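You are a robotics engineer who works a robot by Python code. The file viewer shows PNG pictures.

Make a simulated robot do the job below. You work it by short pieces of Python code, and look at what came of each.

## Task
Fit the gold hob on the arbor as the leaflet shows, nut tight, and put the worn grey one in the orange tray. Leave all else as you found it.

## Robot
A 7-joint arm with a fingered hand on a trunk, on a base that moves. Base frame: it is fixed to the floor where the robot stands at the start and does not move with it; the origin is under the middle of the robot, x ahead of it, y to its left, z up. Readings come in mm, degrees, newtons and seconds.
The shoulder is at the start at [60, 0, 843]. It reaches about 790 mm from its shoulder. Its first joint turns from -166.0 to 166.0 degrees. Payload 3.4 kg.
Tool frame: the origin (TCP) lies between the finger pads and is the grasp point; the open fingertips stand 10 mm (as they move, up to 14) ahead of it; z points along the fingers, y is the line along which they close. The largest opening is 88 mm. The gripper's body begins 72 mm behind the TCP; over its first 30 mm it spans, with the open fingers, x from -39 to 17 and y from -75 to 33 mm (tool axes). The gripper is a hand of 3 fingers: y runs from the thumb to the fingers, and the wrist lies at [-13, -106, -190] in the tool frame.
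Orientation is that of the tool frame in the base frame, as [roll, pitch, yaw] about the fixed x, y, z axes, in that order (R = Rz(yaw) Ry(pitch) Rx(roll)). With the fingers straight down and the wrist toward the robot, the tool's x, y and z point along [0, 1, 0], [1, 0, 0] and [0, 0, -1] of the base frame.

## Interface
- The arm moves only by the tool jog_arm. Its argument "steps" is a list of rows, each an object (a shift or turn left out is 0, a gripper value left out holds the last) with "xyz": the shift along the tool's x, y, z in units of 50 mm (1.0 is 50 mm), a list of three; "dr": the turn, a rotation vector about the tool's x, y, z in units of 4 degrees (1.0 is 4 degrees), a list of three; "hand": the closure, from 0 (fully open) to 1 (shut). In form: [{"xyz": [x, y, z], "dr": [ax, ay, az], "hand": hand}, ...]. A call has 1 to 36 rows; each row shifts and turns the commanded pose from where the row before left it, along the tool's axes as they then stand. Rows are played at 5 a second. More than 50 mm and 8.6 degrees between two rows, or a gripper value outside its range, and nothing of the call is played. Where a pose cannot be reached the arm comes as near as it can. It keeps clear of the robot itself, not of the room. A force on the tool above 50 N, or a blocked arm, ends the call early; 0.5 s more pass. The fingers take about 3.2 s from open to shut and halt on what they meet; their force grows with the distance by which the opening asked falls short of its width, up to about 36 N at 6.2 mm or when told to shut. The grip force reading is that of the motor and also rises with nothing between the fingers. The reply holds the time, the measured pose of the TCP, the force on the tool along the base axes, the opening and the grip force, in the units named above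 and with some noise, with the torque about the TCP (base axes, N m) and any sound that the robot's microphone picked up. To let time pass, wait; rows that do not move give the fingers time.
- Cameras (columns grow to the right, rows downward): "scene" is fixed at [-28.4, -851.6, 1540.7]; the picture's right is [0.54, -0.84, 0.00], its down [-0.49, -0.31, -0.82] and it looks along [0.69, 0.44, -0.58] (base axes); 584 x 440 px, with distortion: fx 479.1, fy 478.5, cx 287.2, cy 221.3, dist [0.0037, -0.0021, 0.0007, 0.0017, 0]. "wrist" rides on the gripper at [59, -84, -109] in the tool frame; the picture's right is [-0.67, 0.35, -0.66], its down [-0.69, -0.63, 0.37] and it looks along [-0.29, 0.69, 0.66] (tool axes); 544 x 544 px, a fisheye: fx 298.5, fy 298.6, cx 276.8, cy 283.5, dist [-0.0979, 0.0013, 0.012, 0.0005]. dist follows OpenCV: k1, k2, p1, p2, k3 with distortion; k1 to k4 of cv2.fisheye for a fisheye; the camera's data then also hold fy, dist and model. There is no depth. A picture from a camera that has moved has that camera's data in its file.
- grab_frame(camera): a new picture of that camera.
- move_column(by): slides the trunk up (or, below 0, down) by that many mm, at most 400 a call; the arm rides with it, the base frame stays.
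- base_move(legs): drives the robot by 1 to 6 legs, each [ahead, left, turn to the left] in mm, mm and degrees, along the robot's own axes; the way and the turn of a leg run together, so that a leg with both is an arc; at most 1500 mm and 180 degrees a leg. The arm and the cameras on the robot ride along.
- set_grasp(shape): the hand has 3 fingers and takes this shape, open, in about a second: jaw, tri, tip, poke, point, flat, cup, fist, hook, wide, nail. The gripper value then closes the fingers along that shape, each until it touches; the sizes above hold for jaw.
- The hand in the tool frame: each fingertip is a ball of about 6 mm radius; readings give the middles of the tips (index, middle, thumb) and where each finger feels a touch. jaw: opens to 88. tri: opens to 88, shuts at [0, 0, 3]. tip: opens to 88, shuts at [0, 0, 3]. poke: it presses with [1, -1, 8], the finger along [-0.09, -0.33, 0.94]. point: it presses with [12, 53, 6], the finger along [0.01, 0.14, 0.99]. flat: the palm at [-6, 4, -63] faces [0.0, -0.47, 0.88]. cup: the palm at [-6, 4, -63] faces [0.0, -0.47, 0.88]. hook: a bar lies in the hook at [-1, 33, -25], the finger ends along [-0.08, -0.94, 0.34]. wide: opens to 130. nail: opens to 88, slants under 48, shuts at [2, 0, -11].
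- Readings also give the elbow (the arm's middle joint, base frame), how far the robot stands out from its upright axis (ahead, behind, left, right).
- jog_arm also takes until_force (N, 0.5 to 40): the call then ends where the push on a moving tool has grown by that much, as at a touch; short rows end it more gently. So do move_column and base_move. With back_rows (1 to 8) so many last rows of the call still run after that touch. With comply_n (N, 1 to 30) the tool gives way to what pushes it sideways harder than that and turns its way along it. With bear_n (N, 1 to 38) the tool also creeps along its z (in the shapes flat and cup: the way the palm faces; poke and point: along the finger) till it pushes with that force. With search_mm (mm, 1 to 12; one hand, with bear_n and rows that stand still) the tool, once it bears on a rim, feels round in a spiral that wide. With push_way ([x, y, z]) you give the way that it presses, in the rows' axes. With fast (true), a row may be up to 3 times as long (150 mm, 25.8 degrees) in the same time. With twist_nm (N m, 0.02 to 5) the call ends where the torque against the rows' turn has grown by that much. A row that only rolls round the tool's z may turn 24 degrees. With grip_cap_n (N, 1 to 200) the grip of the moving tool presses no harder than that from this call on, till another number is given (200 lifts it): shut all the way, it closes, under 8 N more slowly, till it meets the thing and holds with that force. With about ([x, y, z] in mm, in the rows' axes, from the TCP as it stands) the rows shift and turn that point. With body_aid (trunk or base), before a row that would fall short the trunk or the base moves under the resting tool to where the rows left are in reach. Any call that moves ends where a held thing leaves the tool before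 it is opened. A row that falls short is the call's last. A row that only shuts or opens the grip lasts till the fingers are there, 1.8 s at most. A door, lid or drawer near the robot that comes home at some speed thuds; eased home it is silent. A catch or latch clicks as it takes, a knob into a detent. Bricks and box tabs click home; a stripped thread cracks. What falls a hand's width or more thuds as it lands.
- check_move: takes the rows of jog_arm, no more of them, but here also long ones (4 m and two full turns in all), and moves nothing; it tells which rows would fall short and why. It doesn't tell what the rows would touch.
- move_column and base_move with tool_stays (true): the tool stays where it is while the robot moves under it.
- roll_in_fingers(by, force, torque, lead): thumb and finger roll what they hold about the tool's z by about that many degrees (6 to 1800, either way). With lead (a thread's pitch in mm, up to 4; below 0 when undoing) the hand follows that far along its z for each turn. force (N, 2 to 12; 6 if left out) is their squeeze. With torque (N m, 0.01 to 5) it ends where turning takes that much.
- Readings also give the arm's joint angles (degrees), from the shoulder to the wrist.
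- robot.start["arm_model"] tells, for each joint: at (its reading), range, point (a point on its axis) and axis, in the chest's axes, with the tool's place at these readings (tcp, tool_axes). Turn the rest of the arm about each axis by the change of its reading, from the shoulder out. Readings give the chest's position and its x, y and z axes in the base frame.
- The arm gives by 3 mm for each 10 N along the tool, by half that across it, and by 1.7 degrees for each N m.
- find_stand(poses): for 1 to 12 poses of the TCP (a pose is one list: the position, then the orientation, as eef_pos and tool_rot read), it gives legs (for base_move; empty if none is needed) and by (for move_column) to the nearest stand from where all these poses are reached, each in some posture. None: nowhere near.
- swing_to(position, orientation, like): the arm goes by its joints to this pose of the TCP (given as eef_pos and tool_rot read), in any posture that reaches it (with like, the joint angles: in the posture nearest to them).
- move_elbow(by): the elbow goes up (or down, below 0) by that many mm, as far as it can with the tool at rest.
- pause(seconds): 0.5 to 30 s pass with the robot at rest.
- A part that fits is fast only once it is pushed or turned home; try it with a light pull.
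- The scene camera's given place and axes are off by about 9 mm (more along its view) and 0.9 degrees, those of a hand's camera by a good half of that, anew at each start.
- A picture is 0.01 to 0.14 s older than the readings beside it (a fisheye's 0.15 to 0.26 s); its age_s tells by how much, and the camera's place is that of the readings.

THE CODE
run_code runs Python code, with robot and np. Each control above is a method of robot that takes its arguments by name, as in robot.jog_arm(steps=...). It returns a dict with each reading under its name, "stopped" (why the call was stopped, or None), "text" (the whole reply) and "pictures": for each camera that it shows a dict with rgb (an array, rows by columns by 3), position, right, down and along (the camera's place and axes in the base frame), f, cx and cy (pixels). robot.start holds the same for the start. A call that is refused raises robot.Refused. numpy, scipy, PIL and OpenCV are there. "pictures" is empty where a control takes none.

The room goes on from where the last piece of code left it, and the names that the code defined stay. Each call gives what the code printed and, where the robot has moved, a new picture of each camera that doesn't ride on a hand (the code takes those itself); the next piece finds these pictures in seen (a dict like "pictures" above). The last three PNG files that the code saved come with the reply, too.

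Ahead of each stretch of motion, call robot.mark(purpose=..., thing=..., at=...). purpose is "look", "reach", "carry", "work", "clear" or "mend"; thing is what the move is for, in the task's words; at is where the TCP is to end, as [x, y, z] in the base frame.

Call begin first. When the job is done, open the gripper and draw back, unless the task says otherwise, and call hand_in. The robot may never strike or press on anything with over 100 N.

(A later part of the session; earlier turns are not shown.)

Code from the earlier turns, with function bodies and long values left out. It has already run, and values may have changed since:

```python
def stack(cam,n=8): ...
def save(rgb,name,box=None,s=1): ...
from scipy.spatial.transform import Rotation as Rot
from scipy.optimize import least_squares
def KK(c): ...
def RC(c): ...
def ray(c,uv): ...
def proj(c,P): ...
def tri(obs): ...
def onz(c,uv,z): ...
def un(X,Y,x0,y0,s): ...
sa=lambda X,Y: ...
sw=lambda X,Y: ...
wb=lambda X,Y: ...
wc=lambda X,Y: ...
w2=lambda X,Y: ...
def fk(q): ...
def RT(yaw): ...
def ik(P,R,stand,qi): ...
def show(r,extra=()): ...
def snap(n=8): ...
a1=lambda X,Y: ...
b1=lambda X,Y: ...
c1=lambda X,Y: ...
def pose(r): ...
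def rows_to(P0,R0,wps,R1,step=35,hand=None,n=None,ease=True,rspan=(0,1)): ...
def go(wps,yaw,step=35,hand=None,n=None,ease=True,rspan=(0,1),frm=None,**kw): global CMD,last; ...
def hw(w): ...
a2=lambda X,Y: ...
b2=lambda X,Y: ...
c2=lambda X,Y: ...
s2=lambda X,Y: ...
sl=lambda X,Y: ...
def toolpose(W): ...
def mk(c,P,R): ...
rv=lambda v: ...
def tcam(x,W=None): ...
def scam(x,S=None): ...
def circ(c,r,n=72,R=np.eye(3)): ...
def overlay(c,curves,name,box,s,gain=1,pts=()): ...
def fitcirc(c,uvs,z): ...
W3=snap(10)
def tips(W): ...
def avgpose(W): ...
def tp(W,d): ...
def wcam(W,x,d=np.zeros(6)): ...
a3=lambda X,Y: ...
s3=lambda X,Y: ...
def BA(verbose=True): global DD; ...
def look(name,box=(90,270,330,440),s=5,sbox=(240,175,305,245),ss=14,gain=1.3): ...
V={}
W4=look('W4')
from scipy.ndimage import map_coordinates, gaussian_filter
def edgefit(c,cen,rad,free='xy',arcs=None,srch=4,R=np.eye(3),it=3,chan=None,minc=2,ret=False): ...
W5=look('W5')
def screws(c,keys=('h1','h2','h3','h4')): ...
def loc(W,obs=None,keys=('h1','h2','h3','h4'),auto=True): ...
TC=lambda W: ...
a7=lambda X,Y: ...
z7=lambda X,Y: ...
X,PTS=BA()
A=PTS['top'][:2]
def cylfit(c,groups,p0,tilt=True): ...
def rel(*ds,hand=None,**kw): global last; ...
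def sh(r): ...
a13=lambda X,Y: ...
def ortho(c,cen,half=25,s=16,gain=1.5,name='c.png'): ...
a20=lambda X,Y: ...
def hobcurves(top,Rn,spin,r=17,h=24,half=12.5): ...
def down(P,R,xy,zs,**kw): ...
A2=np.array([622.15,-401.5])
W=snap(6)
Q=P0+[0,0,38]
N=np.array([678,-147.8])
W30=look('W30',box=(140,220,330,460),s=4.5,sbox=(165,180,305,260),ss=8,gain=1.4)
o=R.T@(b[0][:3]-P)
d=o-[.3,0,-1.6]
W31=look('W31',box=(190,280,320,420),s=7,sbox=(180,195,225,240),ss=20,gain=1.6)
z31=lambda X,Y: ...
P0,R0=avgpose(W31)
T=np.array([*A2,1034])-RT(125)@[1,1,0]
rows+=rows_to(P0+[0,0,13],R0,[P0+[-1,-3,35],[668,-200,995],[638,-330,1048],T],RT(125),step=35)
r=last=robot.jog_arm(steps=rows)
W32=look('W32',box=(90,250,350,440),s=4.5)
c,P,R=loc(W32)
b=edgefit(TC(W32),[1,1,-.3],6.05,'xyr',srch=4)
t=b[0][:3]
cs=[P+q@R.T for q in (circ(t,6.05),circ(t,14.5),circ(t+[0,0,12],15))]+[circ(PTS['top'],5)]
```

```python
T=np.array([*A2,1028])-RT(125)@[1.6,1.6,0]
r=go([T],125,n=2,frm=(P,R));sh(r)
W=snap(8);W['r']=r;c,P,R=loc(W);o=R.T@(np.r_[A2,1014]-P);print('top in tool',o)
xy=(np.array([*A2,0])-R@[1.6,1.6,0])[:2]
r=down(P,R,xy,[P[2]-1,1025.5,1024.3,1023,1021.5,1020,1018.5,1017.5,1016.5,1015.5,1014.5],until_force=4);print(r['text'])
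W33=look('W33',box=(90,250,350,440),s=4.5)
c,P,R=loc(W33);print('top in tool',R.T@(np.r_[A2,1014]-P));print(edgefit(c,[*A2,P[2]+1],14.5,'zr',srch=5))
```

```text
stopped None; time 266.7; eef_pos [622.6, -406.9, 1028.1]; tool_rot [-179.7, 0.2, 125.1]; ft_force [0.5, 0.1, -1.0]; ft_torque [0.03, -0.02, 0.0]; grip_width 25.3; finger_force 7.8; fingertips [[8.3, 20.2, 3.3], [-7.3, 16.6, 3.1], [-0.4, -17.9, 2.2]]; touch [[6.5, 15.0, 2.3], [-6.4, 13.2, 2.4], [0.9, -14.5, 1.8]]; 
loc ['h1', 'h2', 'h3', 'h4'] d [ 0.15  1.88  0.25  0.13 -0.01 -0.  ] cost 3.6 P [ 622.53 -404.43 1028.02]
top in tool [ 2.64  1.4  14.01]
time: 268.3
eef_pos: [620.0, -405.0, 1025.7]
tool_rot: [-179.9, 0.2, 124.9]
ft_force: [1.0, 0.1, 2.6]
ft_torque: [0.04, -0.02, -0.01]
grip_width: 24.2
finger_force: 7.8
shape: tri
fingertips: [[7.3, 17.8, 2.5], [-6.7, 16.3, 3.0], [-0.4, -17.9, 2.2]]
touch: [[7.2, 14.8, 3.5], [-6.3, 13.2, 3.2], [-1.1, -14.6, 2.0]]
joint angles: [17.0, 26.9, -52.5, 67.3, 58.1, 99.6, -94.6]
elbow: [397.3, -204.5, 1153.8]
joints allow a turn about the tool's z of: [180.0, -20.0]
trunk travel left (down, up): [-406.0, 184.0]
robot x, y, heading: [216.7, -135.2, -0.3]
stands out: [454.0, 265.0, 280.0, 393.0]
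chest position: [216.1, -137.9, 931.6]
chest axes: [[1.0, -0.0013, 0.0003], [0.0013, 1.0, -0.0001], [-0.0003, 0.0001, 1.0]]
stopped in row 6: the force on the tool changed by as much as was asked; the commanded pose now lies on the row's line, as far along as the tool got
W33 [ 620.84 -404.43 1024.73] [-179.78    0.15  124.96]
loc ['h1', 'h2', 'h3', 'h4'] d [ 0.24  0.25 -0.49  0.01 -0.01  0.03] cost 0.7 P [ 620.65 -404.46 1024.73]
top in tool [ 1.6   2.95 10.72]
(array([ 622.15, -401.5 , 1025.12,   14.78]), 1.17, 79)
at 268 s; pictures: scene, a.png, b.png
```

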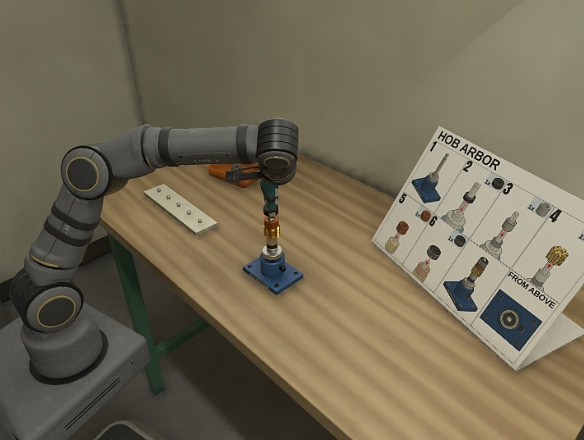

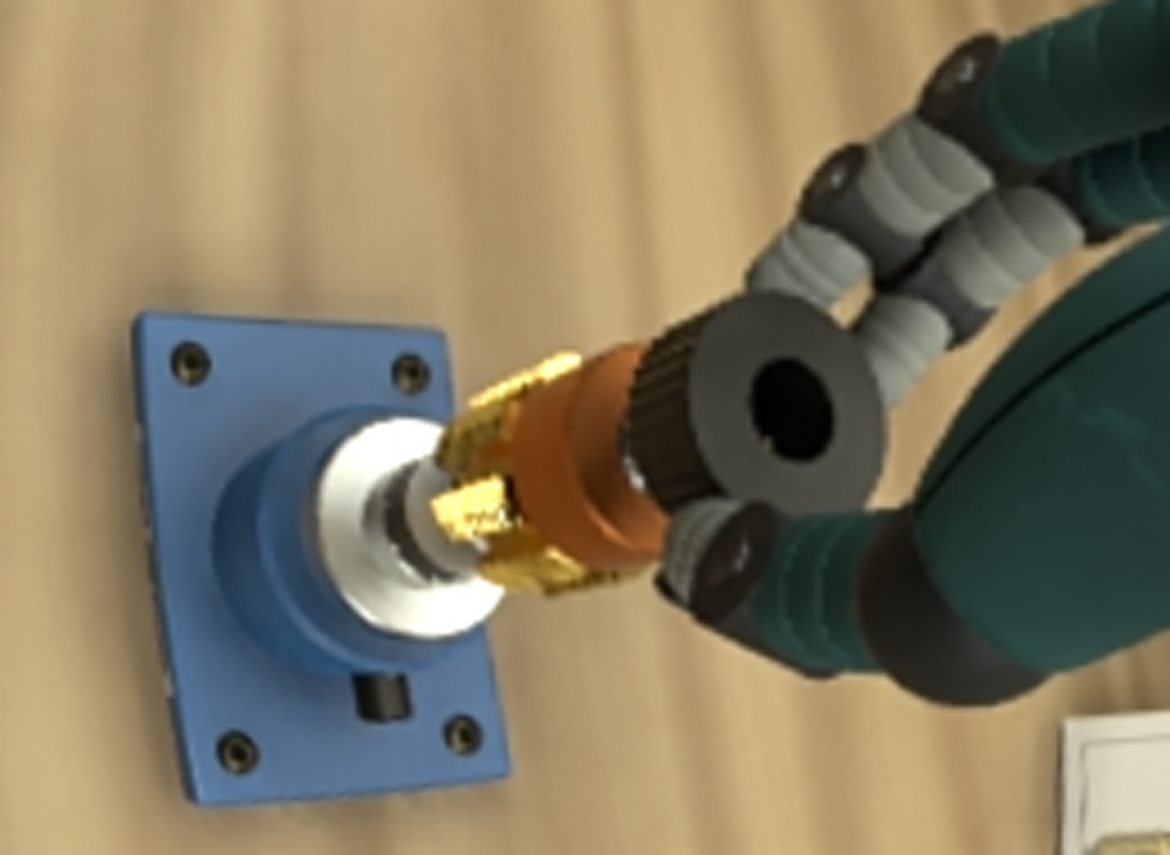

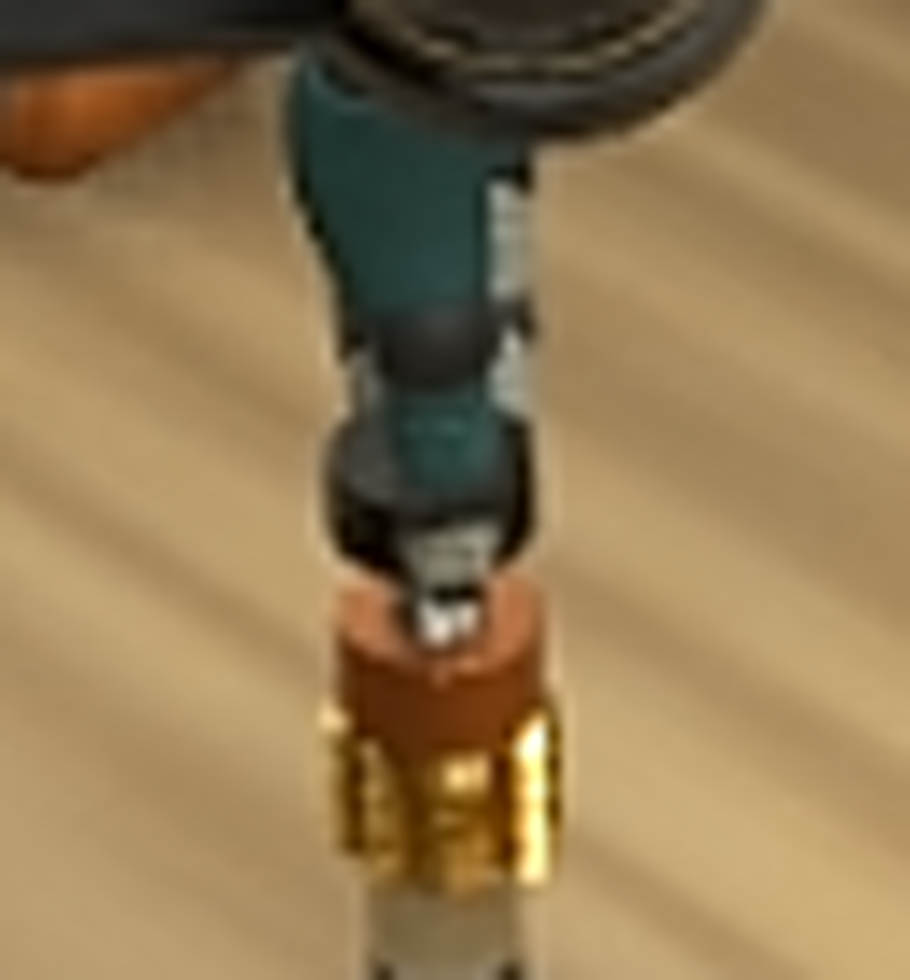

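```python
def nutfit(c,p0,R0=np.eye(3),sg=1,zprior=None,it=4,arcs=(((-25,215),),((0,360),),((-35,30),))):
    img=c['rgb'];x=np.r_[p0,0,0].astype(float)
    geo=[(14.6,0),(6.15,0),(15,12*sg)]
    for k in range(it):
        dat=[]
        def pts(x,g,an):
            Rn=rv([x[3],x[4],0])@R0;return x[:3]+np.c_[g[0]*np.cos(an),g[0]*np.sin(an),g[1]+0*an]@Rn.T
        for g,ar in zip(geo,arcs):
            an=np.radians(np.concatenate([np.arange(a,b,4.) for a,b in ar]))
            uv=proj(c,pts(x,g,an));t=proj(c,pts(x,g,an+.01))-uv;t/=np.linalg.norm(t,axis=1)[:,None];n=np.c_[t[:,1],-t[:,0]]
            sr=3.5 if k==0 else 2;s=np.arange(-sr-.5,sr+.51,.1);q=uv[:,None]+s[None,:,None]*n[:,None]
            pr=np.stack([map_coordinates(img[...,j],[q[...,1],q[...,0]],order=3) for j in range(3)],-1)
            gg=np.linalg.norm(pr[:,10:]-pr[:,:-10],axis=-1);j=gg.argmax(1);ok=(j>0)&(j<gg.shape[1]-1)
            dat.append((g,an[ok],(uv+s[5:-5][j][:,None]*n)[ok],n[ok]))
        f=lambda x:np.concatenate([((proj(c,pts(x,g,an))-e)*n).sum(1) for g,an,e,n in dat])
        if zprior is None: sol=least_squares(f,x,loss='cauchy',f_scale=.4);x=sol.x
        else:
            sol=least_squares(lambda y:f(np.r_[y[:2],zprior,y[2:]]),x[[0,1,3,4]],loss='cauchy',f_scale=.4);x=np.r_[sol.x[:2],zprior,sol.x[2:]]
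    return x,round(float(np.median(abs(sol.fun))),2)
for nm,W in (('peg',W31),('hover',W32),('touch',W33)):
    print(nm,nutfit(TC(W),[1.4,1.5,-.5]),nutfit(TC(W),[1.4,1.5,-1],zprior=-1))
x=nutfit(TC(W33),[1.4,1.5,-1.2],zprior=-1.2)[0];t=x[:3];Rn=rv([x[3],x[4],0])
cs=[P+q@R.T for q in (circ(t,6.15,R=Rn),circ(t,14.6,R=Rn),circ(t+Rn@[0,0,12],15,R=Rn),circ(t+Rn@[0,0,12],6.15,R=Rn))]+[circ(np.r_[A2,1014],5)]
print(t+Rn@[0,0,12])
overlay(c,cs,'a.png',(170,300,305,400),8,1.8)
overlay(scam(X,W33['S']),cs,'b.png',(252,192,288,230),26,1.6)
```

```text
peg (array([ 1.54,  0.88, -1.17, -0.21, -0.97]), 0.2) (array([ 1.46,  1.  , -1.  , -0.31, -1.04]), 0.2)
hover (array([ 2.32,  0.92, -2.24,  2.56, -1.23]), 0.21) (array([ 1.73,  1.79, -1.  ,  1.05, -1.38]), 0.2)
touch (array([ 1.57,  1.02, -1.84, -0.28, -1.16]), 0.19) (array([ 1.16,  1.63, -1.  , -1.  , -1.19]), 0.2)
[ 1.01  1.65 10.8 ]
at 268 s; pictures: a.png, b.png
```

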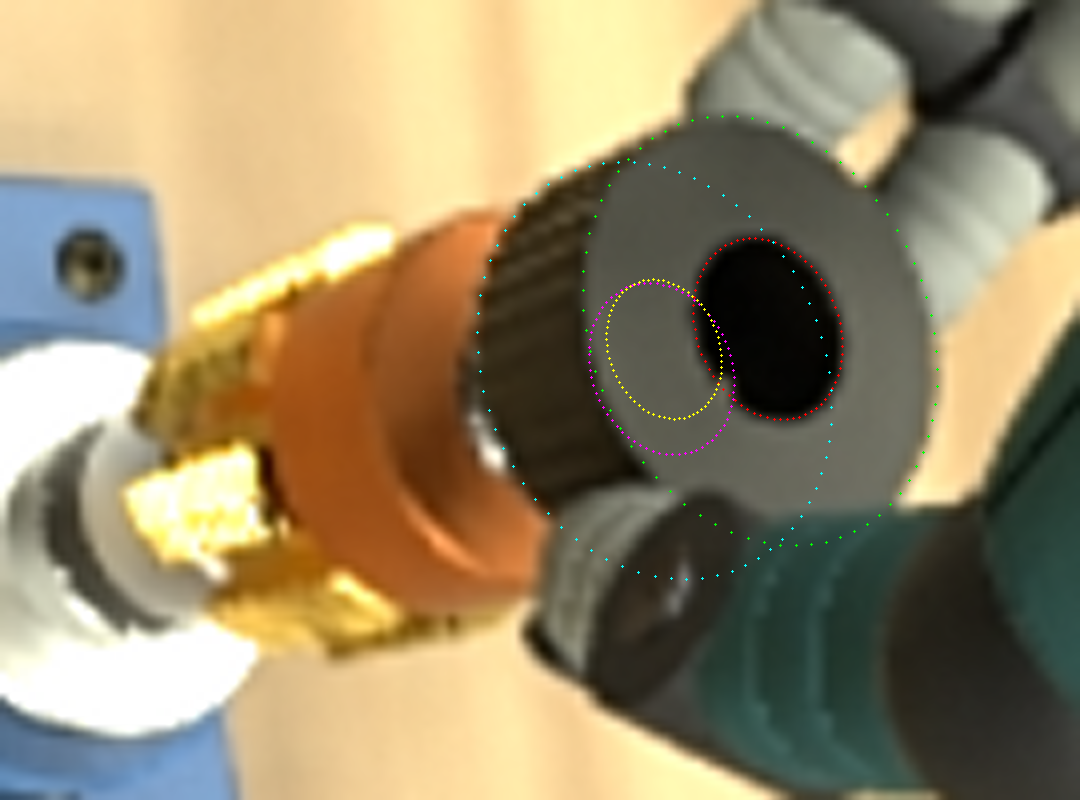

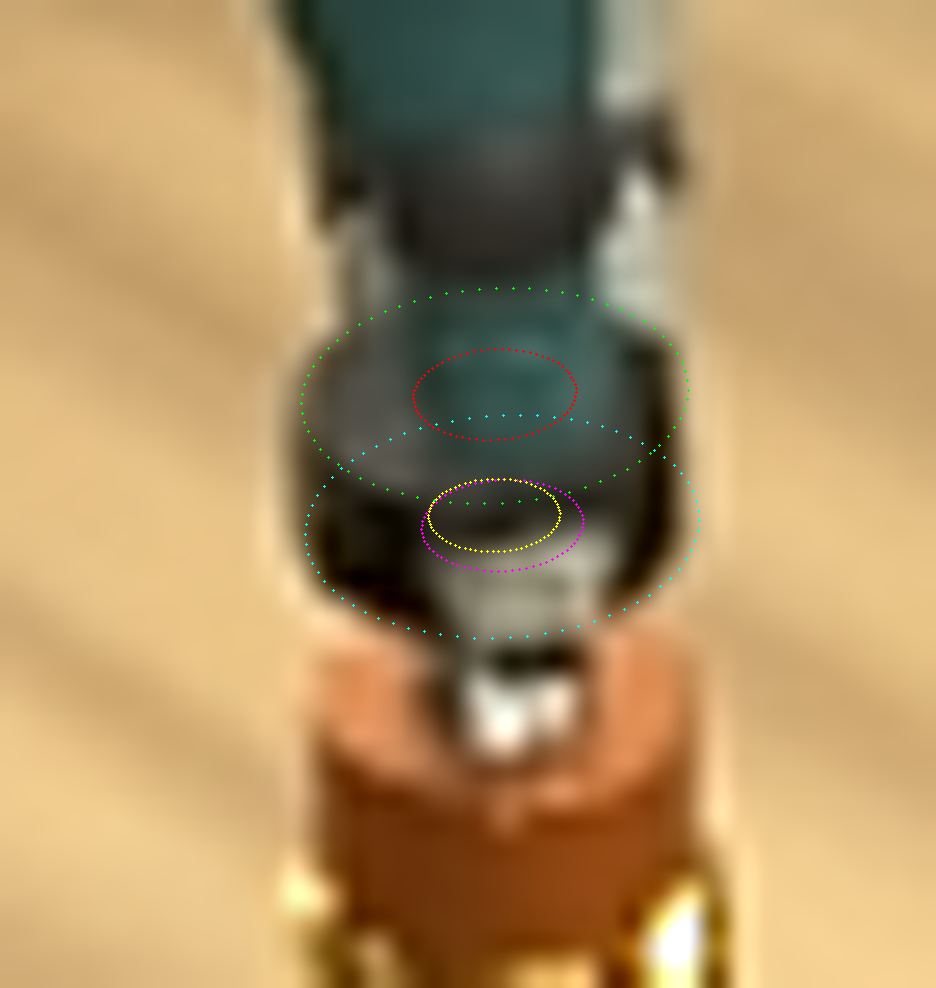

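```python
robot.mark(purpose='carry',thing='nut onto the arbor',at=[A[0],A[1],1018])
r=rel((.1,.8,-.8),(.1,.8,0));sh(r)
W=snap(8);W['r']=r;c,P,R=loc(W);o=R.T@(np.r_[A2,1014]-P);x=nutfit(TC(W),[1.4,1.5,-1.2],zprior=-1.3)[0];print('top in tool',o,x)
d=o[:2]-x[:2]
d=d*.8 if np.linalg.norm(d)>.5 else d*0
r=rel((*d,.3),(0,0,1),(0,0,1),(0,0,1.2),(0,0,1.3),(0,0,1.3),(0,0,1.2),(0,0,1),(0,0,1),(0,0,1),until_force=4);print(r['text'])
W34=look('W34',box=(90,250,350,440),s=4.5)
c,P,R=loc(W34);print('top in tool',R.T@(np.r_[A2,1014]-P));print(nutfit(TC(W34),[1.4,1.5,-1.2]))
```

```text
stopped None; time 269.1; eef_pos [620.4, -404.6, 1025.9]; tool_rot [-179.8, 0.2, 124.9]; ft_force [-0.7, -0.3, 1.7]; ft_torque [0.03, 0.0, -0.02]; grip_width 24.2; finger_force 7.6; fingertips [[7.0, 17.7, 2.6], [-6.7, 16.3, 3.0], [-0.4, -17.9, 2.2]]; touch [[6.8, 14.7, 3.5], [-6.1, 13.2, 3.2], [0.9, -14.4, 2.4]]; 
loc ['h1', 'h2', 'h3', 'h4'] d [ 0.62  0.05 -0.27 -0.   -0.04  0.04] cost 0.9 P [ 620.96 -404.11 1024.87]
top in tool [ 1.5   2.5  10.86] [ 1.47  1.02 -1.3  -0.29 -2.09]
time: 271.4
eef_pos: [622.0, -402.8, 1015.7]
tool_rot: [-179.8, 0.2, 124.9]
ft_force: [1.4, -0.8, 0.7]
ft_torque: [-0.01, -0.02, -0.04]
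grip_width: 23.4
finger_force: 8.3
shape: tri
fingertips: [[7.2, 19.1, 2.7], [-8.9, 17.5, 2.5], [-0.4, -17.9, 2.2]]
touch: [[6.7, 14.6, 2.9], [-6.3, 13.2, 3.2], [1.5, -13.7, 1.6]]
joint angles: [16.1, 26.7, -52.3, 69.4, 57.6, 98.0, -95.5]
elbow: [396.5, -202.1, 1155.8]
joints allow a turn about the tool's z of: [180.0, -20.0]
trunk travel left (down, up): [-406.0, 184.0]
robot x, y, heading: [216.7, -135.2, -0.3]
stands out: [456.0, 265.0, 280.0, 391.0]
chest position: [216.2, -138.1, 931.6]
chest axes: [[1.0, -0.0013, 0.0001], [0.0013, 1.0, 0.0001], [-0.0001, -0.0001, 1.0]]
W34 [ 622.32 -403.15 1016.02] [-179.81    0.09  124.98]
loc ['h1', 'h2', 'h3', 'h4'] d [ 0.64 -0.36 -0.15 -0.03 -0.04  0.04] cost 0.9 P [ 622.8  -403.33 1015.71]
top in tool [1.88 0.52 1.7 ]
(array([ 2.65, -0.67, -3.21,  0.14, -0.08]), 0.21)
at 271 s; pictures: scene, a.png, b.png
```

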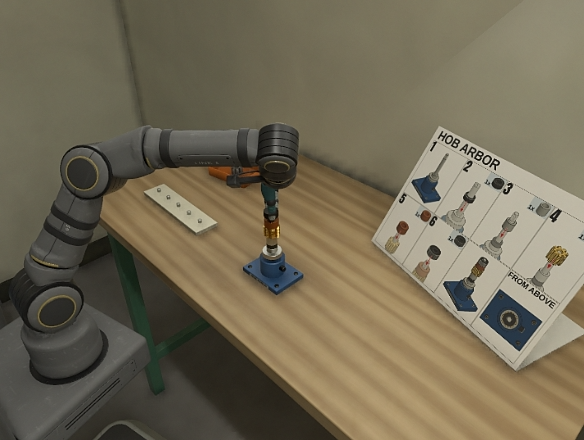

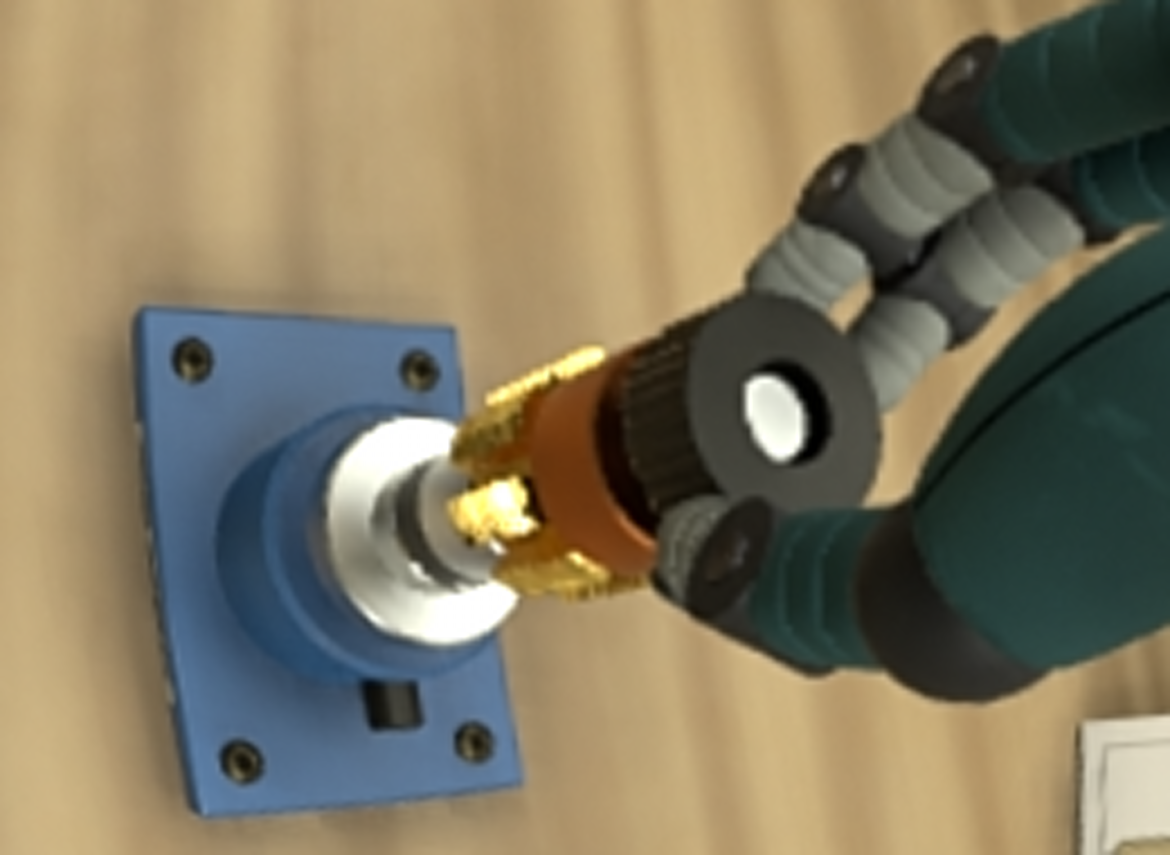

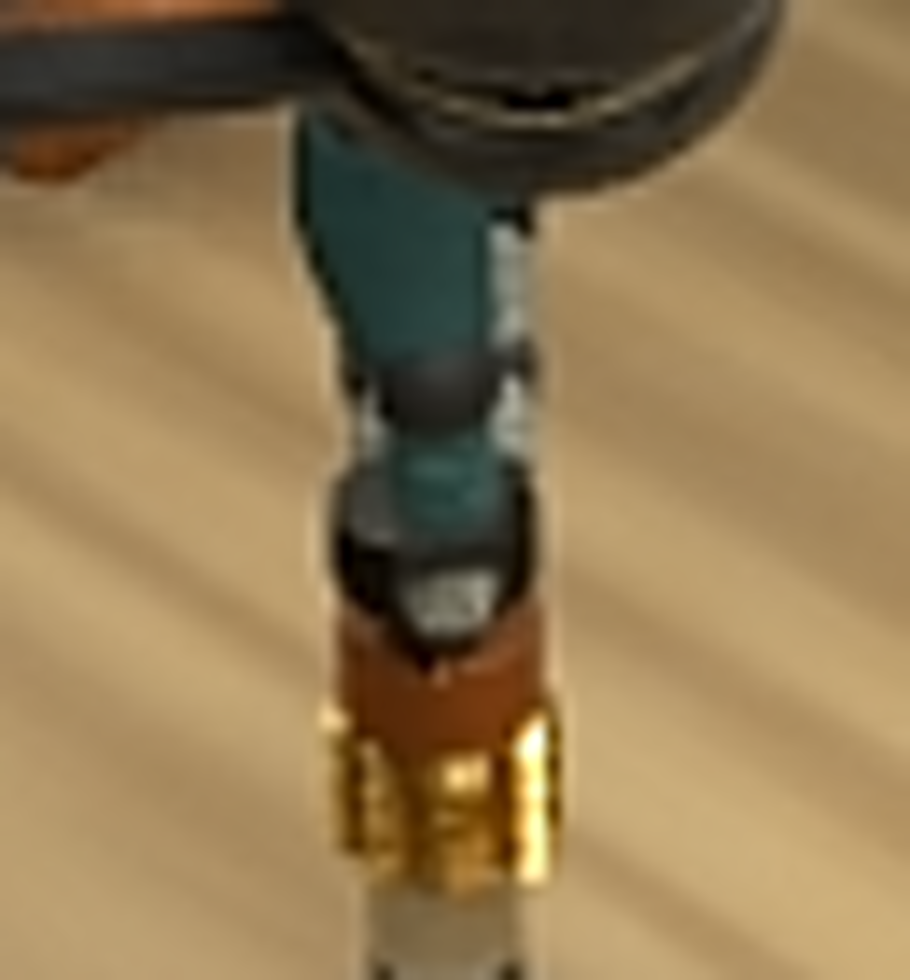

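```python
def nuth(W,z0,keys=None):
    yaw=W['r']['tool_rot'][2]
    c,P,R=loc(W)
    t=edgefit(c,np.r_[A2,1014],4.95,'xyr',srch=2.5,it=4)
    ct=TC(W);ax=R.T@(np.r_[t[0][:2],z0]-P)
    n=edgefit(ct,ax,14.55,'zr',srch=3,arcs=[(-25,215)],it=4)
    z=z0+ax[2]-n[0][2]
    print('stud',t,'axis in tool',ax[:2],'nut top',round(z,2),'r',round(n[0][3],2),n[1:]);return c,P,R,z,ax[:2]
_=nuth(W3,1010.2);_=nuth(W4,1012.2);_=nuth(W5,1015)
c,P,R,z,ax=nuth(W34,1017.3)
robot.mark(purpose='work',thing='nut: screw it down tight',at=[A2[0],A2[1],1008])
angs=[4,8]+[8.4]*15+[8,4]
r=rel(*[(0,0,0,0,0,a) for a in angs],about=[1.8,.6,0],bear_n=2.5,twist_nm=.2);print(r['text'])
W35=look('W35',box=(90,250,350,440),s=4.5)
c,P,R,z,ax=nuth(W35,1016.6)
```

```text
numpy/_core/fromnumeric.py:3860: RuntimeWarning: Mean of empty slice.
  return _methods._mean(a, axis=axis, dtype=dtype,
numpy/_core/_methods.py:144: RuntimeWarning: invalid value encountered in scalar divide
  ret = ret.dtype.type(ret / rcount)
loc ['h1', 'h2', 'h3'] d [ 0.94  0.47 -0.08  0.02 -0.05  0.03] cost 1.2 P [ 624.25 -402.85 1008.4 ]
stud (array([ 621.95, -401.44, 1014.  ,    5.1 ]), 0.21, 80) axis in tool [-0.25 -2.69] nut top 1009.91 r 14.95 (0.2, 75)
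loc ['h1', 'h2', 'h3', 'h4'] d [-0.32 -0.25 -0.05 -0.01  0.02  0.01] cost 0.2 P [ 622.52 -401.48 1009.55]
stud (array([ 622.37, -401.61, 1014.  ,    5.  ]), 0.1, 80) axis in tool [-0.06 -0.2 ] nut top 1011.68 r 14.82 (0.21, 76)
loc ['h1', 'h2', 'h3', 'h4'] d [-0.03  0.35 -0.14  0.02  0.   -0.02] cost 0.2 P [ 621.77 -401.14 1013.16]
stud (array([ 622.36, -401.49, 1014.  ,    5.14]), 0.1, 90) axis in tool [-0.68  0.19] nut top 1014.68 r 14.78 (0.2, 72)
loc ['h1', 'h2', 'h3', 'h4'] d [ 0.64 -0.36 -0.15 -0.03 -0.04  0.04] cost 0.9 P [ 622.8  -403.33 1015.71]
stud (array([ 622.9 , -401.35, 1014.  ,    4.69]), 0.48, 90) axis in tool [1.56 1.21] nut top 1016.58 r 14.78 (0.23, 76)
time: 275.7
eef_pos: [621.5, -399.4, 1013.4]
tool_rot: [179.9, -0.2, -25.0]
ft_force: [-1.2, -0.4, 3.3]
ft_torque: [0.06, 0.0, 0.08]
grip_width: 23.1
finger_force: 7.9
shape: tri
fingertips: [[7.2, 19.1, 2.7], [-7.6, 17.2, 2.5], [-0.1, -18.3, 3.0]]
touch: [[6.8, 14.6, 3.2], [-5.7, 14.1, 3.5], [1.8, -14.2, 2.9]]
joint angles: [-9.4, 18.6, -42.1, 76.1, -24.7, 86.0, 85.2]
elbow: [386.9, -143.3, 1170.4]
joints allow a turn about the tool's z of: [40.0, -180.0]
trunk travel left (down, up): [-406.0, 184.0]
robot x, y, heading: [216.6, -135.2, -0.3]
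stands out: [522.0, 265.0, 280.0, 306.0]
chest position: [215.7, -137.6, 931.6]
chest axes: [[1.0, -0.0013, 0.0007], [0.0013, 1.0, -0.0004], [-0.0007, 0.0004, 1.0]]
W35 [ 620.07 -398.72 1013.33] [179.83  -0.22 -25.18]
loc ['h1', 'h2', 'h3', 'h4'] d [-0.68 -1.09 -0.45  0.05 -0.01  0.36] cost 25.0 P [ 620.11 -400.15 1012.91]
stud (array([ 622.07, -401.06, 1014.  ,    4.7 ]), 0.2, 90) axis in tool [2.18 0.01] nut top 1015.46 r 14.86 (0.3, 76)
at 276 s; pictures: scene, a.png, b.png
```

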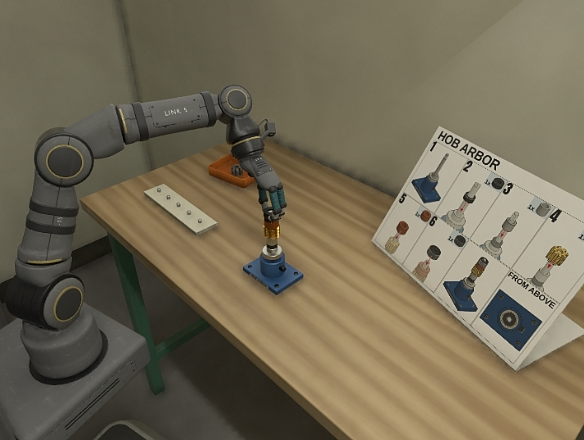

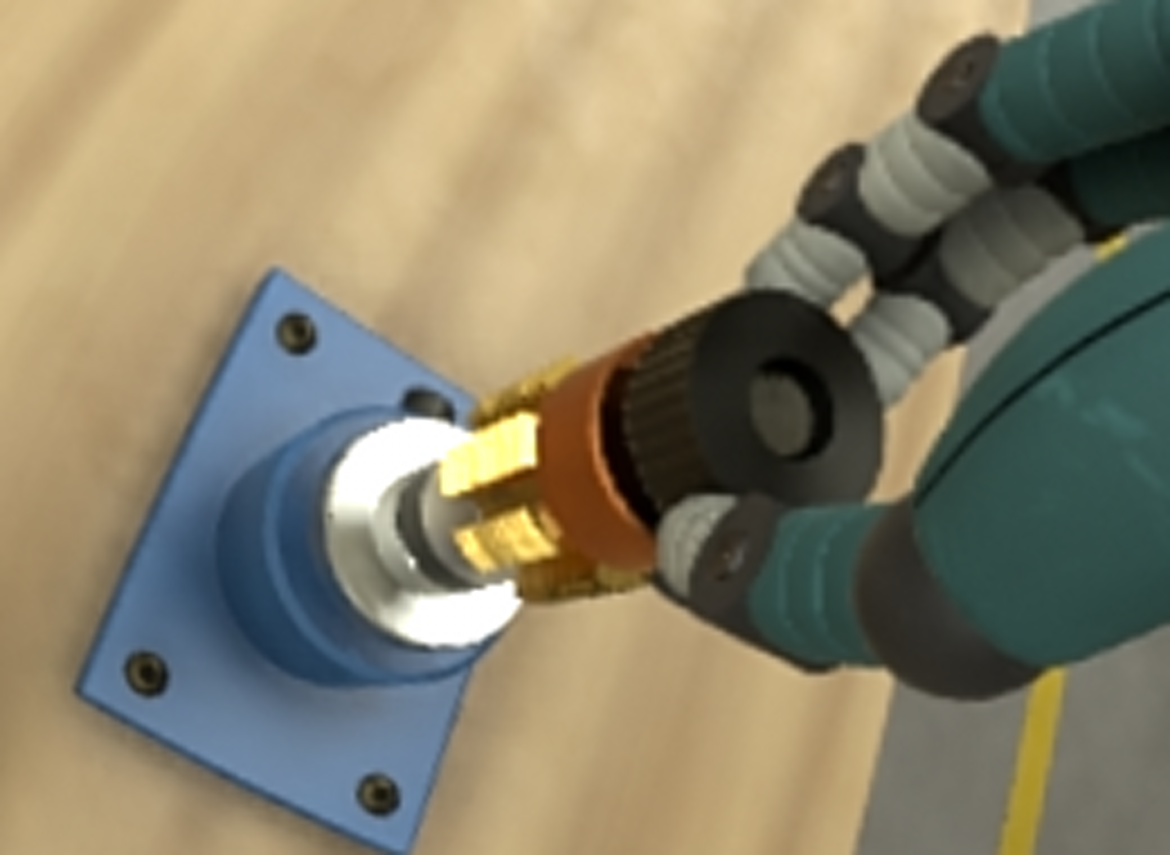

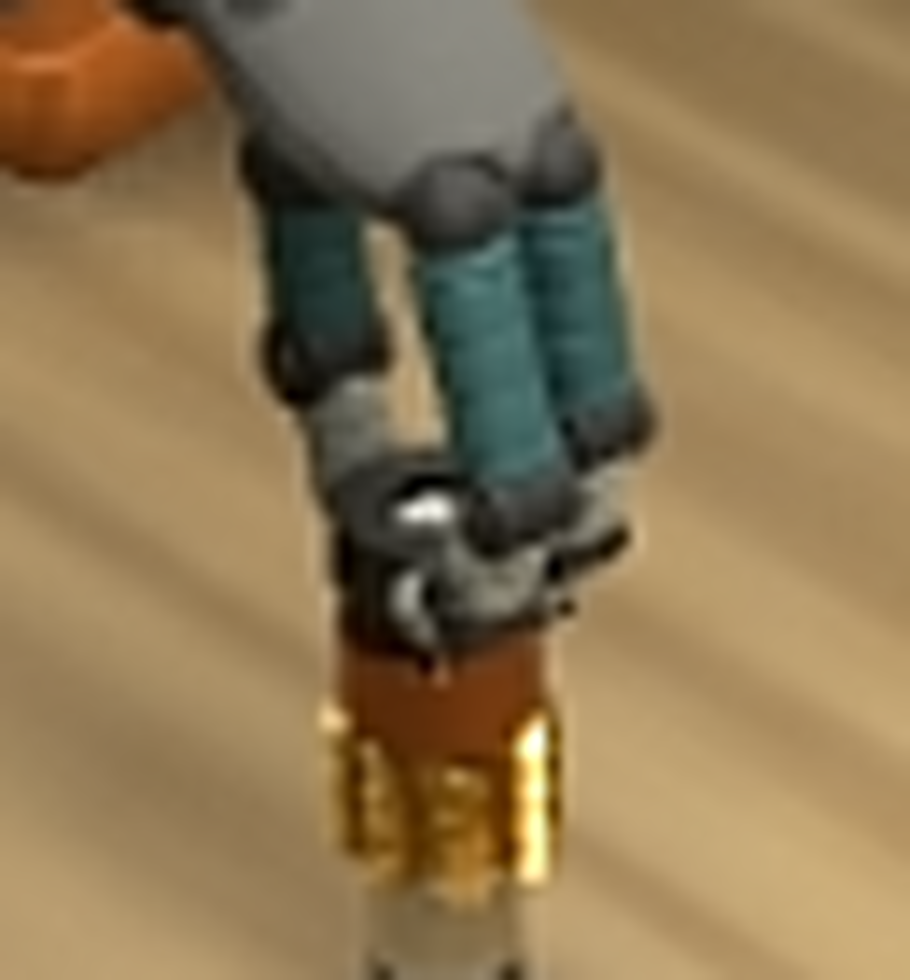

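```python
def prof(total,mx):
    n=max(1,int(np.ceil(abs(total)/mx-1)));w=np.array([.5]+[1]*n+[.5]);return w/w.sum()*total
K=[0];HIST=[]
def measure(z0):
    global P,R,z,ax
    K[0]+=1;W=snap(6);W['r']=last;V['N%d'%K[0]]=W
    c,P,R,z,ax=nuth(W,z0);return W
def rewind(to=122):
    yaw=Rot.from_matrix(R).as_euler('xyz',degrees=True)[2]
    T=np.array([*A2,z-2.8])-RT(to)@[.3,0,0]
    an=prof(to-yaw,16);rows=[{'hand':hw(41)}]
    # centring and levelling ride on the first, short rows of the wind-back
    first=rows_to(P,R,[T],RT(yaw+14),n=2,ease=False)
    rows+=first+[{'dr':[0,0,float(-a/4)]} for a in prof(to-yaw-14,17)]
    global last
    last=robot.jog_arm(steps=rows);return last
def stroke(ang=155,cap=8,tw=.15):
    global last
    r=rewind();print('back',r['stopped'],r['eef_pos'],r['tool_rot'],r.get('touch'))
    measure(z)
    o=R.T@(np.r_[A2,z]-P);d=o-[.3,0,-2.8];d=np.where(abs(d)>.5,d*.8,0);print('corr',d)
    assert np.linalg.norm(d)<4
    r=rel(d,(0,0,0),(0,0,0),hand=1,grip_cap_n=cap);print('grip',r['finger_force'],r.get('touch'),r.get('mean force'))
    rows=[{'xyz':[0,0,float(a/360*1.75/50)],'dr':[0,0,float(a/4)]} for a in prof(ang,12)]
    r=last=robot.jog_arm(steps=rows,twist_nm=tw);sh(r)
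    W=measure(z-ang/360*1.75);HIST.append((z,r['ft_torque'][2]));return r,W
for i in range(2):
    r,W=stroke()
    if r['stopped']: break
save(W['rgb']*1.3,'a.png',(90,250,350,440),4.5);print(HIST)
```

```text
back None [623.1, -401.7, 1014.3] [-179.7, 0.0, 121.4] None
loc ['h1', 'h2', 'h3', 'h4'] d [ 0.22 -0.82 -0.26  0.   -0.02 -0.23] cost 6.7 P [ 623.14 -402.49 1014.09]
stud (array([ 622.48, -401.9 , 1014.  ,    5.03]), 0.2, 90) axis in tool [ 0.84 -0.26] nut top 1016.39 r 14.57 (0.2, 77)
corr [0.85 0.   0.4 ]
grip 5.5 [[5.9, 12.9, 3.8], [-6.8, 12.4, 3.0], [-0.1, -15.8, 3.7]] [1.16, -0.12, 0.88]
stopped None; time 284.7; eef_pos [621.4, -401.3, 1012.9]; tool_rot [179.5, 0.1, -33.5]; ft_force [-0.6, -2.1, 3.3]; ft_torque [-0.06, 0.0, 0.04]; grip_width 21.4; finger_force 8.0; fingertips [[8.0, 17.0, 3.8], [-7.1, 17.1, 3.0], [-0.4, -18.6, 2.4]]; touch [[6.7, 12.8, 4.0], [-6.2, 13.7, 3.2], [1.2, -15.3, 3.0]]; 
loc ['h1', 'h3', 'h4'] d [ 0.13 -0.24 -0.24  0.06  0.    0.29] cost 13.3 P [ 621.98 -401.3  1012.16]
stud (array([ 621.8 , -401.18, 1014.  ,    5.09]), 0.11, 90) axis in tool [-0.21  0.02] nut top 1015.51 r 14.64 (0.2, 73)
back None [621.8, -401.3, 1012.7] [179.8, -0.4, 122.1] None
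loc ['h1', 'h2', 'h3', 'h4'] d [ 0.7  -0.51 -0.46  0.05 -0.06 -0.36] cost 15.5 P [ 622.84 -402.22 1012.12]
stud (array([ 622.93, -402.33, 1014.  ,    5.15]), 0.1, 90) axis in tool [-0.12  0.04] nut top 1015.7 r 14.61 (0.2, 76)
corr [ 0.56  0.   -0.62]
grip 5.4 [[4.5, 14.1, 3.3], [-6.5, 13.7, 3.6], [-0.3, -15.0, 2.6]] [0.38, -0.09, 0.09]
stopped None; time 293.7; eef_pos [622.1, -402.8, 1011.4]; tool_rot [-179.6, 0.2, -33.1]; ft_force [-0.7, -2.0, -0.4]; ft_torque [-0.04, 0.01, 0.02]; grip_width 21.7; finger_force 8.1; fingertips [[7.3, 17.1, 2.9], [-8.5, 16.8, 3.7], [0.6, -18.7, 2.5]]; touch [[4.4, 14.0, 3.4], [-6.4, 13.5, 4.8], [1.0, -14.2, 3.0]]; 
loc ['h1', 'h3', 'h4'] d [ 0.07  0.09 -0.25  0.07  0.    0.24] cost 8.7 P [ 622.47 -401.69 1011.03]
stud (array([ 621.94, -401.54, 1014.  ,    5.13]), 0.1, 90) axis in tool [-0.54  0.13] nut top 1015.17 r 14.57 (0.2, 76)
[(np.float64(1015.50796059103), 0.04), (np.float64(1015.1727789592077), 0.02)]
at 294 s; pictures: scene, a.png
```

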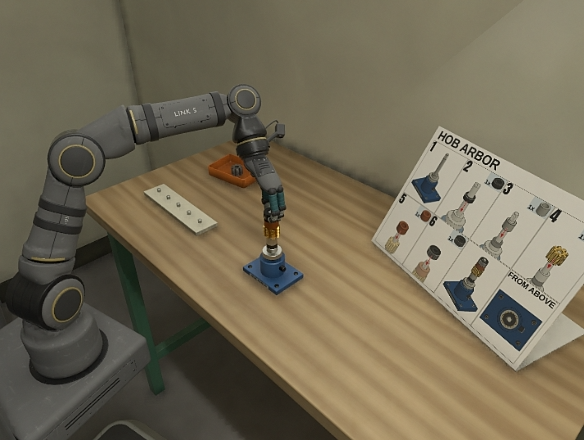

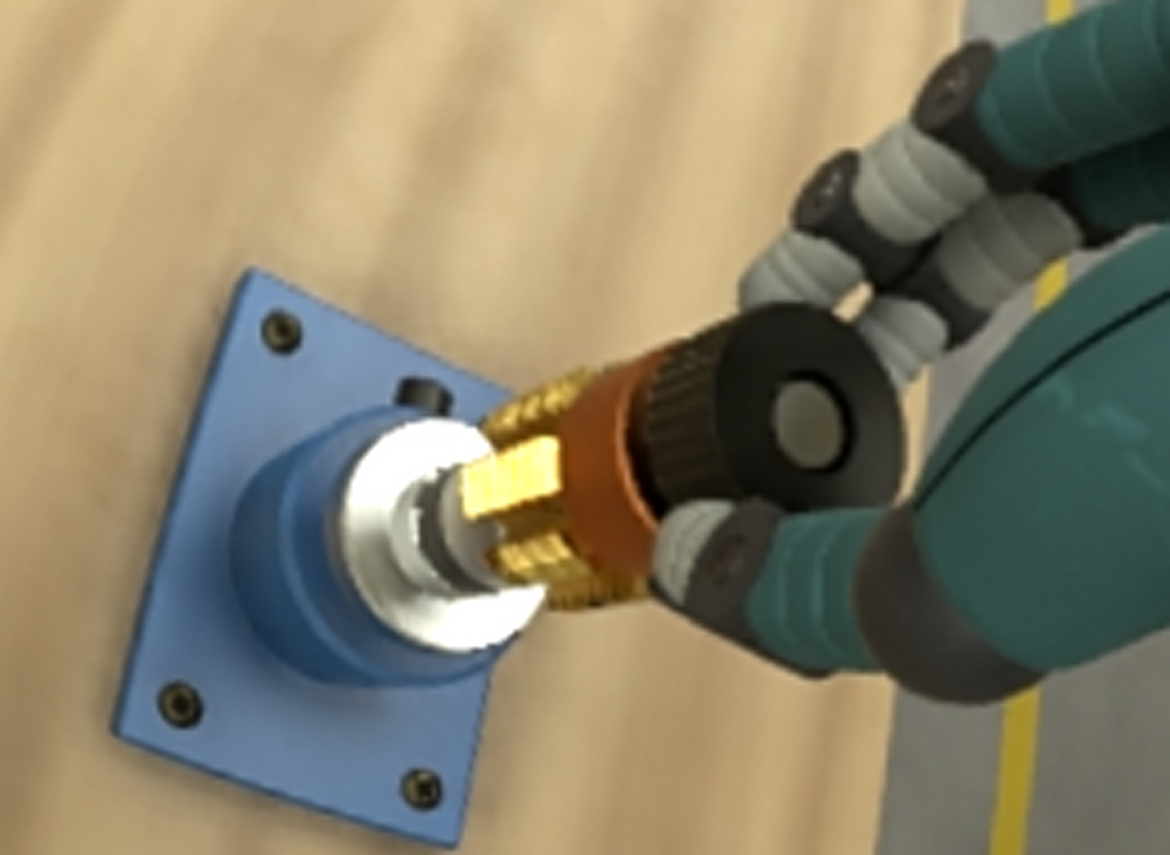

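```python
for i in range(5):
    r,W=stroke()
    if r['stopped']: break
save(W['rgb']*1.3,'a.png',(90,250,350,440),4.5);print(np.array(HIST))
```

```text
back None [621.8, -400.4, 1012.4] [-179.9, 0.2, 121.9] None
loc ['h1', 'h2', 'h3', 'h4'] d [ 0.17  0.29 -0.13  0.05 -0.01 -0.09] cost 1.1 P [ 621.95 -400.27 1012.26]
stud (array([ 622.  , -401.46, 1014.  ,    5.04]), 0.19, 90) axis in tool [-1.04 -0.59] nut top 1015.19 r 14.45 (0.18, 72)
corr [-1.16  0.    0.  ]
grip 7.6 [[5.2, 14.1, 2.2], [-5.1, 13.0, 3.0], [-0.3, -15.2, 2.5]] [0.07, 0.32, 0.36]
stopped None; time 302.5; eef_pos [621.3, -402.9, 1012.5]; tool_rot [179.6, -0.2, -33.0]; ft_force [-3.0, 0.4, -0.5]; ft_torque [0.04, -0.02, 0.06]; grip_width 22.5; finger_force 7.8; fingertips [[7.1, 17.1, 2.1], [-6.3, 16.9, 2.8], [0.5, -19.5, 3.8]]; touch [[4.7, 14.1, 2.6], [-5.6, 13.3, 2.6], [1.2, -15.1, 3.5]]; 
loc ['h1', 'h3', 'h4'] d [ 0.28 -0.01 -0.2   0.06 -0.    0.23] cost 8.0 P [ 622.45 -401.87 1011.86]
stud (array([ 622.32, -401.15, 1014.  ,    5.12]), 0.1, 90) axis in tool [-0.49 -0.52] nut top 1014.25 r 14.58 (0.2, 72)
back None [623.6, -400.1, 1010.8] [179.7, 0.0, 121.7] None
loc ['h1', 'h2', 'h3', 'h4'] d [-0.34 -0.84 -0.25 -0.03  0.02 -0.08] cost 1.5 P [ 623.01 -401.17 1010.68]
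stud (array([ 621.93, -401.34, 1014.  ,    5.14]), 0.1, 90) axis in tool [ 0.42 -1.  ] nut top 1014.28 r 14.61 (0.2, 74)
corr [ 0.   -0.72 -0.64]
grip 6.8 [[5.9, 13.0, 4.7], [-4.5, 14.7, 2.9], [0.4, -13.2, 2.7]] [-0.76, 0.24, -0.17]
stopped None; time 311.6; eef_pos [623.1, -403.1, 1011.3]; tool_rot [-179.9, 0.2, -33.2]; ft_force [1.1, 0.2, 0.1]; ft_torque [-0.01, -0.01, 0.04]; grip_width 21.8; finger_force 7.6; fingertips [[7.3, 15.3, 4.3], [-6.7, 17.5, 3.5], [0.6, -19.1, 2.3]]; touch [[5.8, 12.5, 4.2], [-4.9, 13.5, 2.9], [-0.1, -14.9, 2.2]]; 
loc ['h1', 'h3', 'h4'] d [-0.81 -0.21  0.21  0.06  0.06  0.26] cost 10.7 P [ 622.45 -402.24 1010.49]
stud (array([ 622.09, -401.59, 1014.  ,    5.1 ]), 0.1, 90) axis in tool [-0.66 -0.35] nut top 1013.72 r 14.54 (0.2, 73)
back None [622.8, -402.6, 1011.4] [179.7, -0.1, 122.0] None
loc ['h1', 'h2', 'h3', 'h4'] d [-0.06 -1.01 -0.35 -0.   -0.01 -0.27] cost 9.0 P [ 622.21 -402.36 1010.73]
stud (array([ 622.13, -402.16, 1014.  ,    5.12]), 0.1, 90) axis in tool [0.22 0.05] nut top 1013.62 r 14.57 (0.2, 77)
corr [0. 0. 0.]
grip 7.8 [[6.3, 12.7, 3.6], [-5.2, 14.2, 2.8], [0.4, -14.2, 1.8]] [-0.03, 0.26, -0.11]
stopped None; time 320.7; eef_pos [622.6, -402.2, 1008.8]; tool_rot [-179.9, 0.0, -33.2]; ft_force [1.8, -1.7, -0.1]; ft_torque [0.0, 0.0, 0.03]; grip_width 23.2; finger_force 8.1; fingertips [[6.8, 16.2, 2.4], [-8.2, 17.0, 2.6], [0.1, -18.5, 1.5]]; touch [[5.2, 13.1, 3.0], [-6.1, 12.8, 2.9], [-0.6, -15.7, 1.7]]; 
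loc ['h1', 'h3', 'h4'] d [-0.34 -0.8   0.22  0.02  0.03  0.29] cost 13.2 P [ 622.15 -401.89 1009.36]
stud (array([ 621.96, -401.49, 1014.  ,    5.01]), 0.11, 90) axis in tool [-0.38 -0.24] nut top 1012.99 r 14.49 (0.2, 74)
back None [622.5, -402.0, 1011.0] [180.0, -0.1, 121.9] None
loc ['h1', 'h2', 'h3', 'h4'] d [-0.99 -0.06 -0.48 -0.01  0.06  0.04] cost 1.3 P [ 621.63 -401.46 1010.21]
stud (array([ 621.76, -401.7 , 1014.  ,    5.14]), 0.1, 90) axis in tool [-0.26 -0.02] nut top 1012.85 r 14.6 (0.21, 75)
corr [-0.48  0.    0.  ]
grip 7.8 [[6.1, 12.6, 3.2], [-6.8, 13.9, 2.5], [0.4, -14.9, 2.1]] [0.55, 0.42, 0.33]
stopped None; time 329.9; eef_pos [621.4, -401.7, 1009.9]; tool_rot [-180.0, 0.0, -33.2]; ft_force [0.5, -1.1, 0.2]; ft_torque [0.01, 0.01, 0.01]; grip_width 24.2; finger_force 8.3; fingertips [[7.5, 15.8, 2.8], [-7.4, 17.4, 2.6], [-1.1, -19.2, 2.3]]; touch [[5.6, 12.4, 3.1], [-4.7, 13.7, 2.7], [-1.2, -15.1, 2.5]]; 
loc ['h1', 'h3', 'h4'] d [ 0.17 -0.56  0.03  0.06  0.    0.39] cost 22.3 P [ 622.26 -401.7  1009.2 ]
stud (array([ 622.11, -400.98, 1014.  ,    5.1 ]), 0.1, 81) axis in tool [-0.52 -0.53] nut top 1012.38 r 14.46 (0.2, 73)
back None [621.2, -401.7, 1009.8] [180.0, 0.2, 121.5] None
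loc ['h1', 'h2', 'h3', 'h4'] d [ 0.5  -0.24 -0.04  0.04 -0.04 -0.22] cost 5.8 P [ 621.75 -401.94 1009.31]
stud (array([ 621.88, -401.71, 1014.  ,    5.07]), 0.2, 88) axis in tool [0.12 0.23] nut top 1012.15 r 14.58 (0.2, 73)
corr [0.   0.46 0.  ]
grip 8.3 [[6.5, 12.9, 3.0], [-6.3, 14.0, 2.5], [0.6, -15.6, 1.8]] [-0.54, 0.0, -0.02]
stopped None; time 338.9; eef_pos [622.0, -401.9, 1008.7]; tool_rot [179.7, -0.1, -33.2]; ft_force [-0.2, -0.2, -0.2]; ft_torque [0.01, 0.01, -0.01]; grip_width 23.0; finger_force 8.2; fingertips [[8.0, 16.5, 3.4], [-7.0, 16.7, 3.1], [-0.1, -18.5, 2.4]]; touch [[6.1, 13.3, 3.1], [-4.4, 14.0, 2.9], [0.5, -14.7, 3.2]]; 
loc ['h1', 'h3', 'h4'] d [-0.33 -0.42  0.27  0.05  0.03  0.31] cost 14.0 P [ 622.71 -401.5  1008.71]
stud (array([ 622.65, -401.15, 1014.  ,    5.04]), 0.19, 81) axis in tool [-0.23 -0.25] nut top 1011.64 r 14.37 (0.2, 71)
[[1015.51    0.04]
 [1015.17    0.02]
 [1014.25    0.06]
 [1013.72    0.04]
 [1012.99    0.03]
 [1012.38    0.01]
 [1011.64   -0.01]]
at 339 s; pictures: scene, a.png
```

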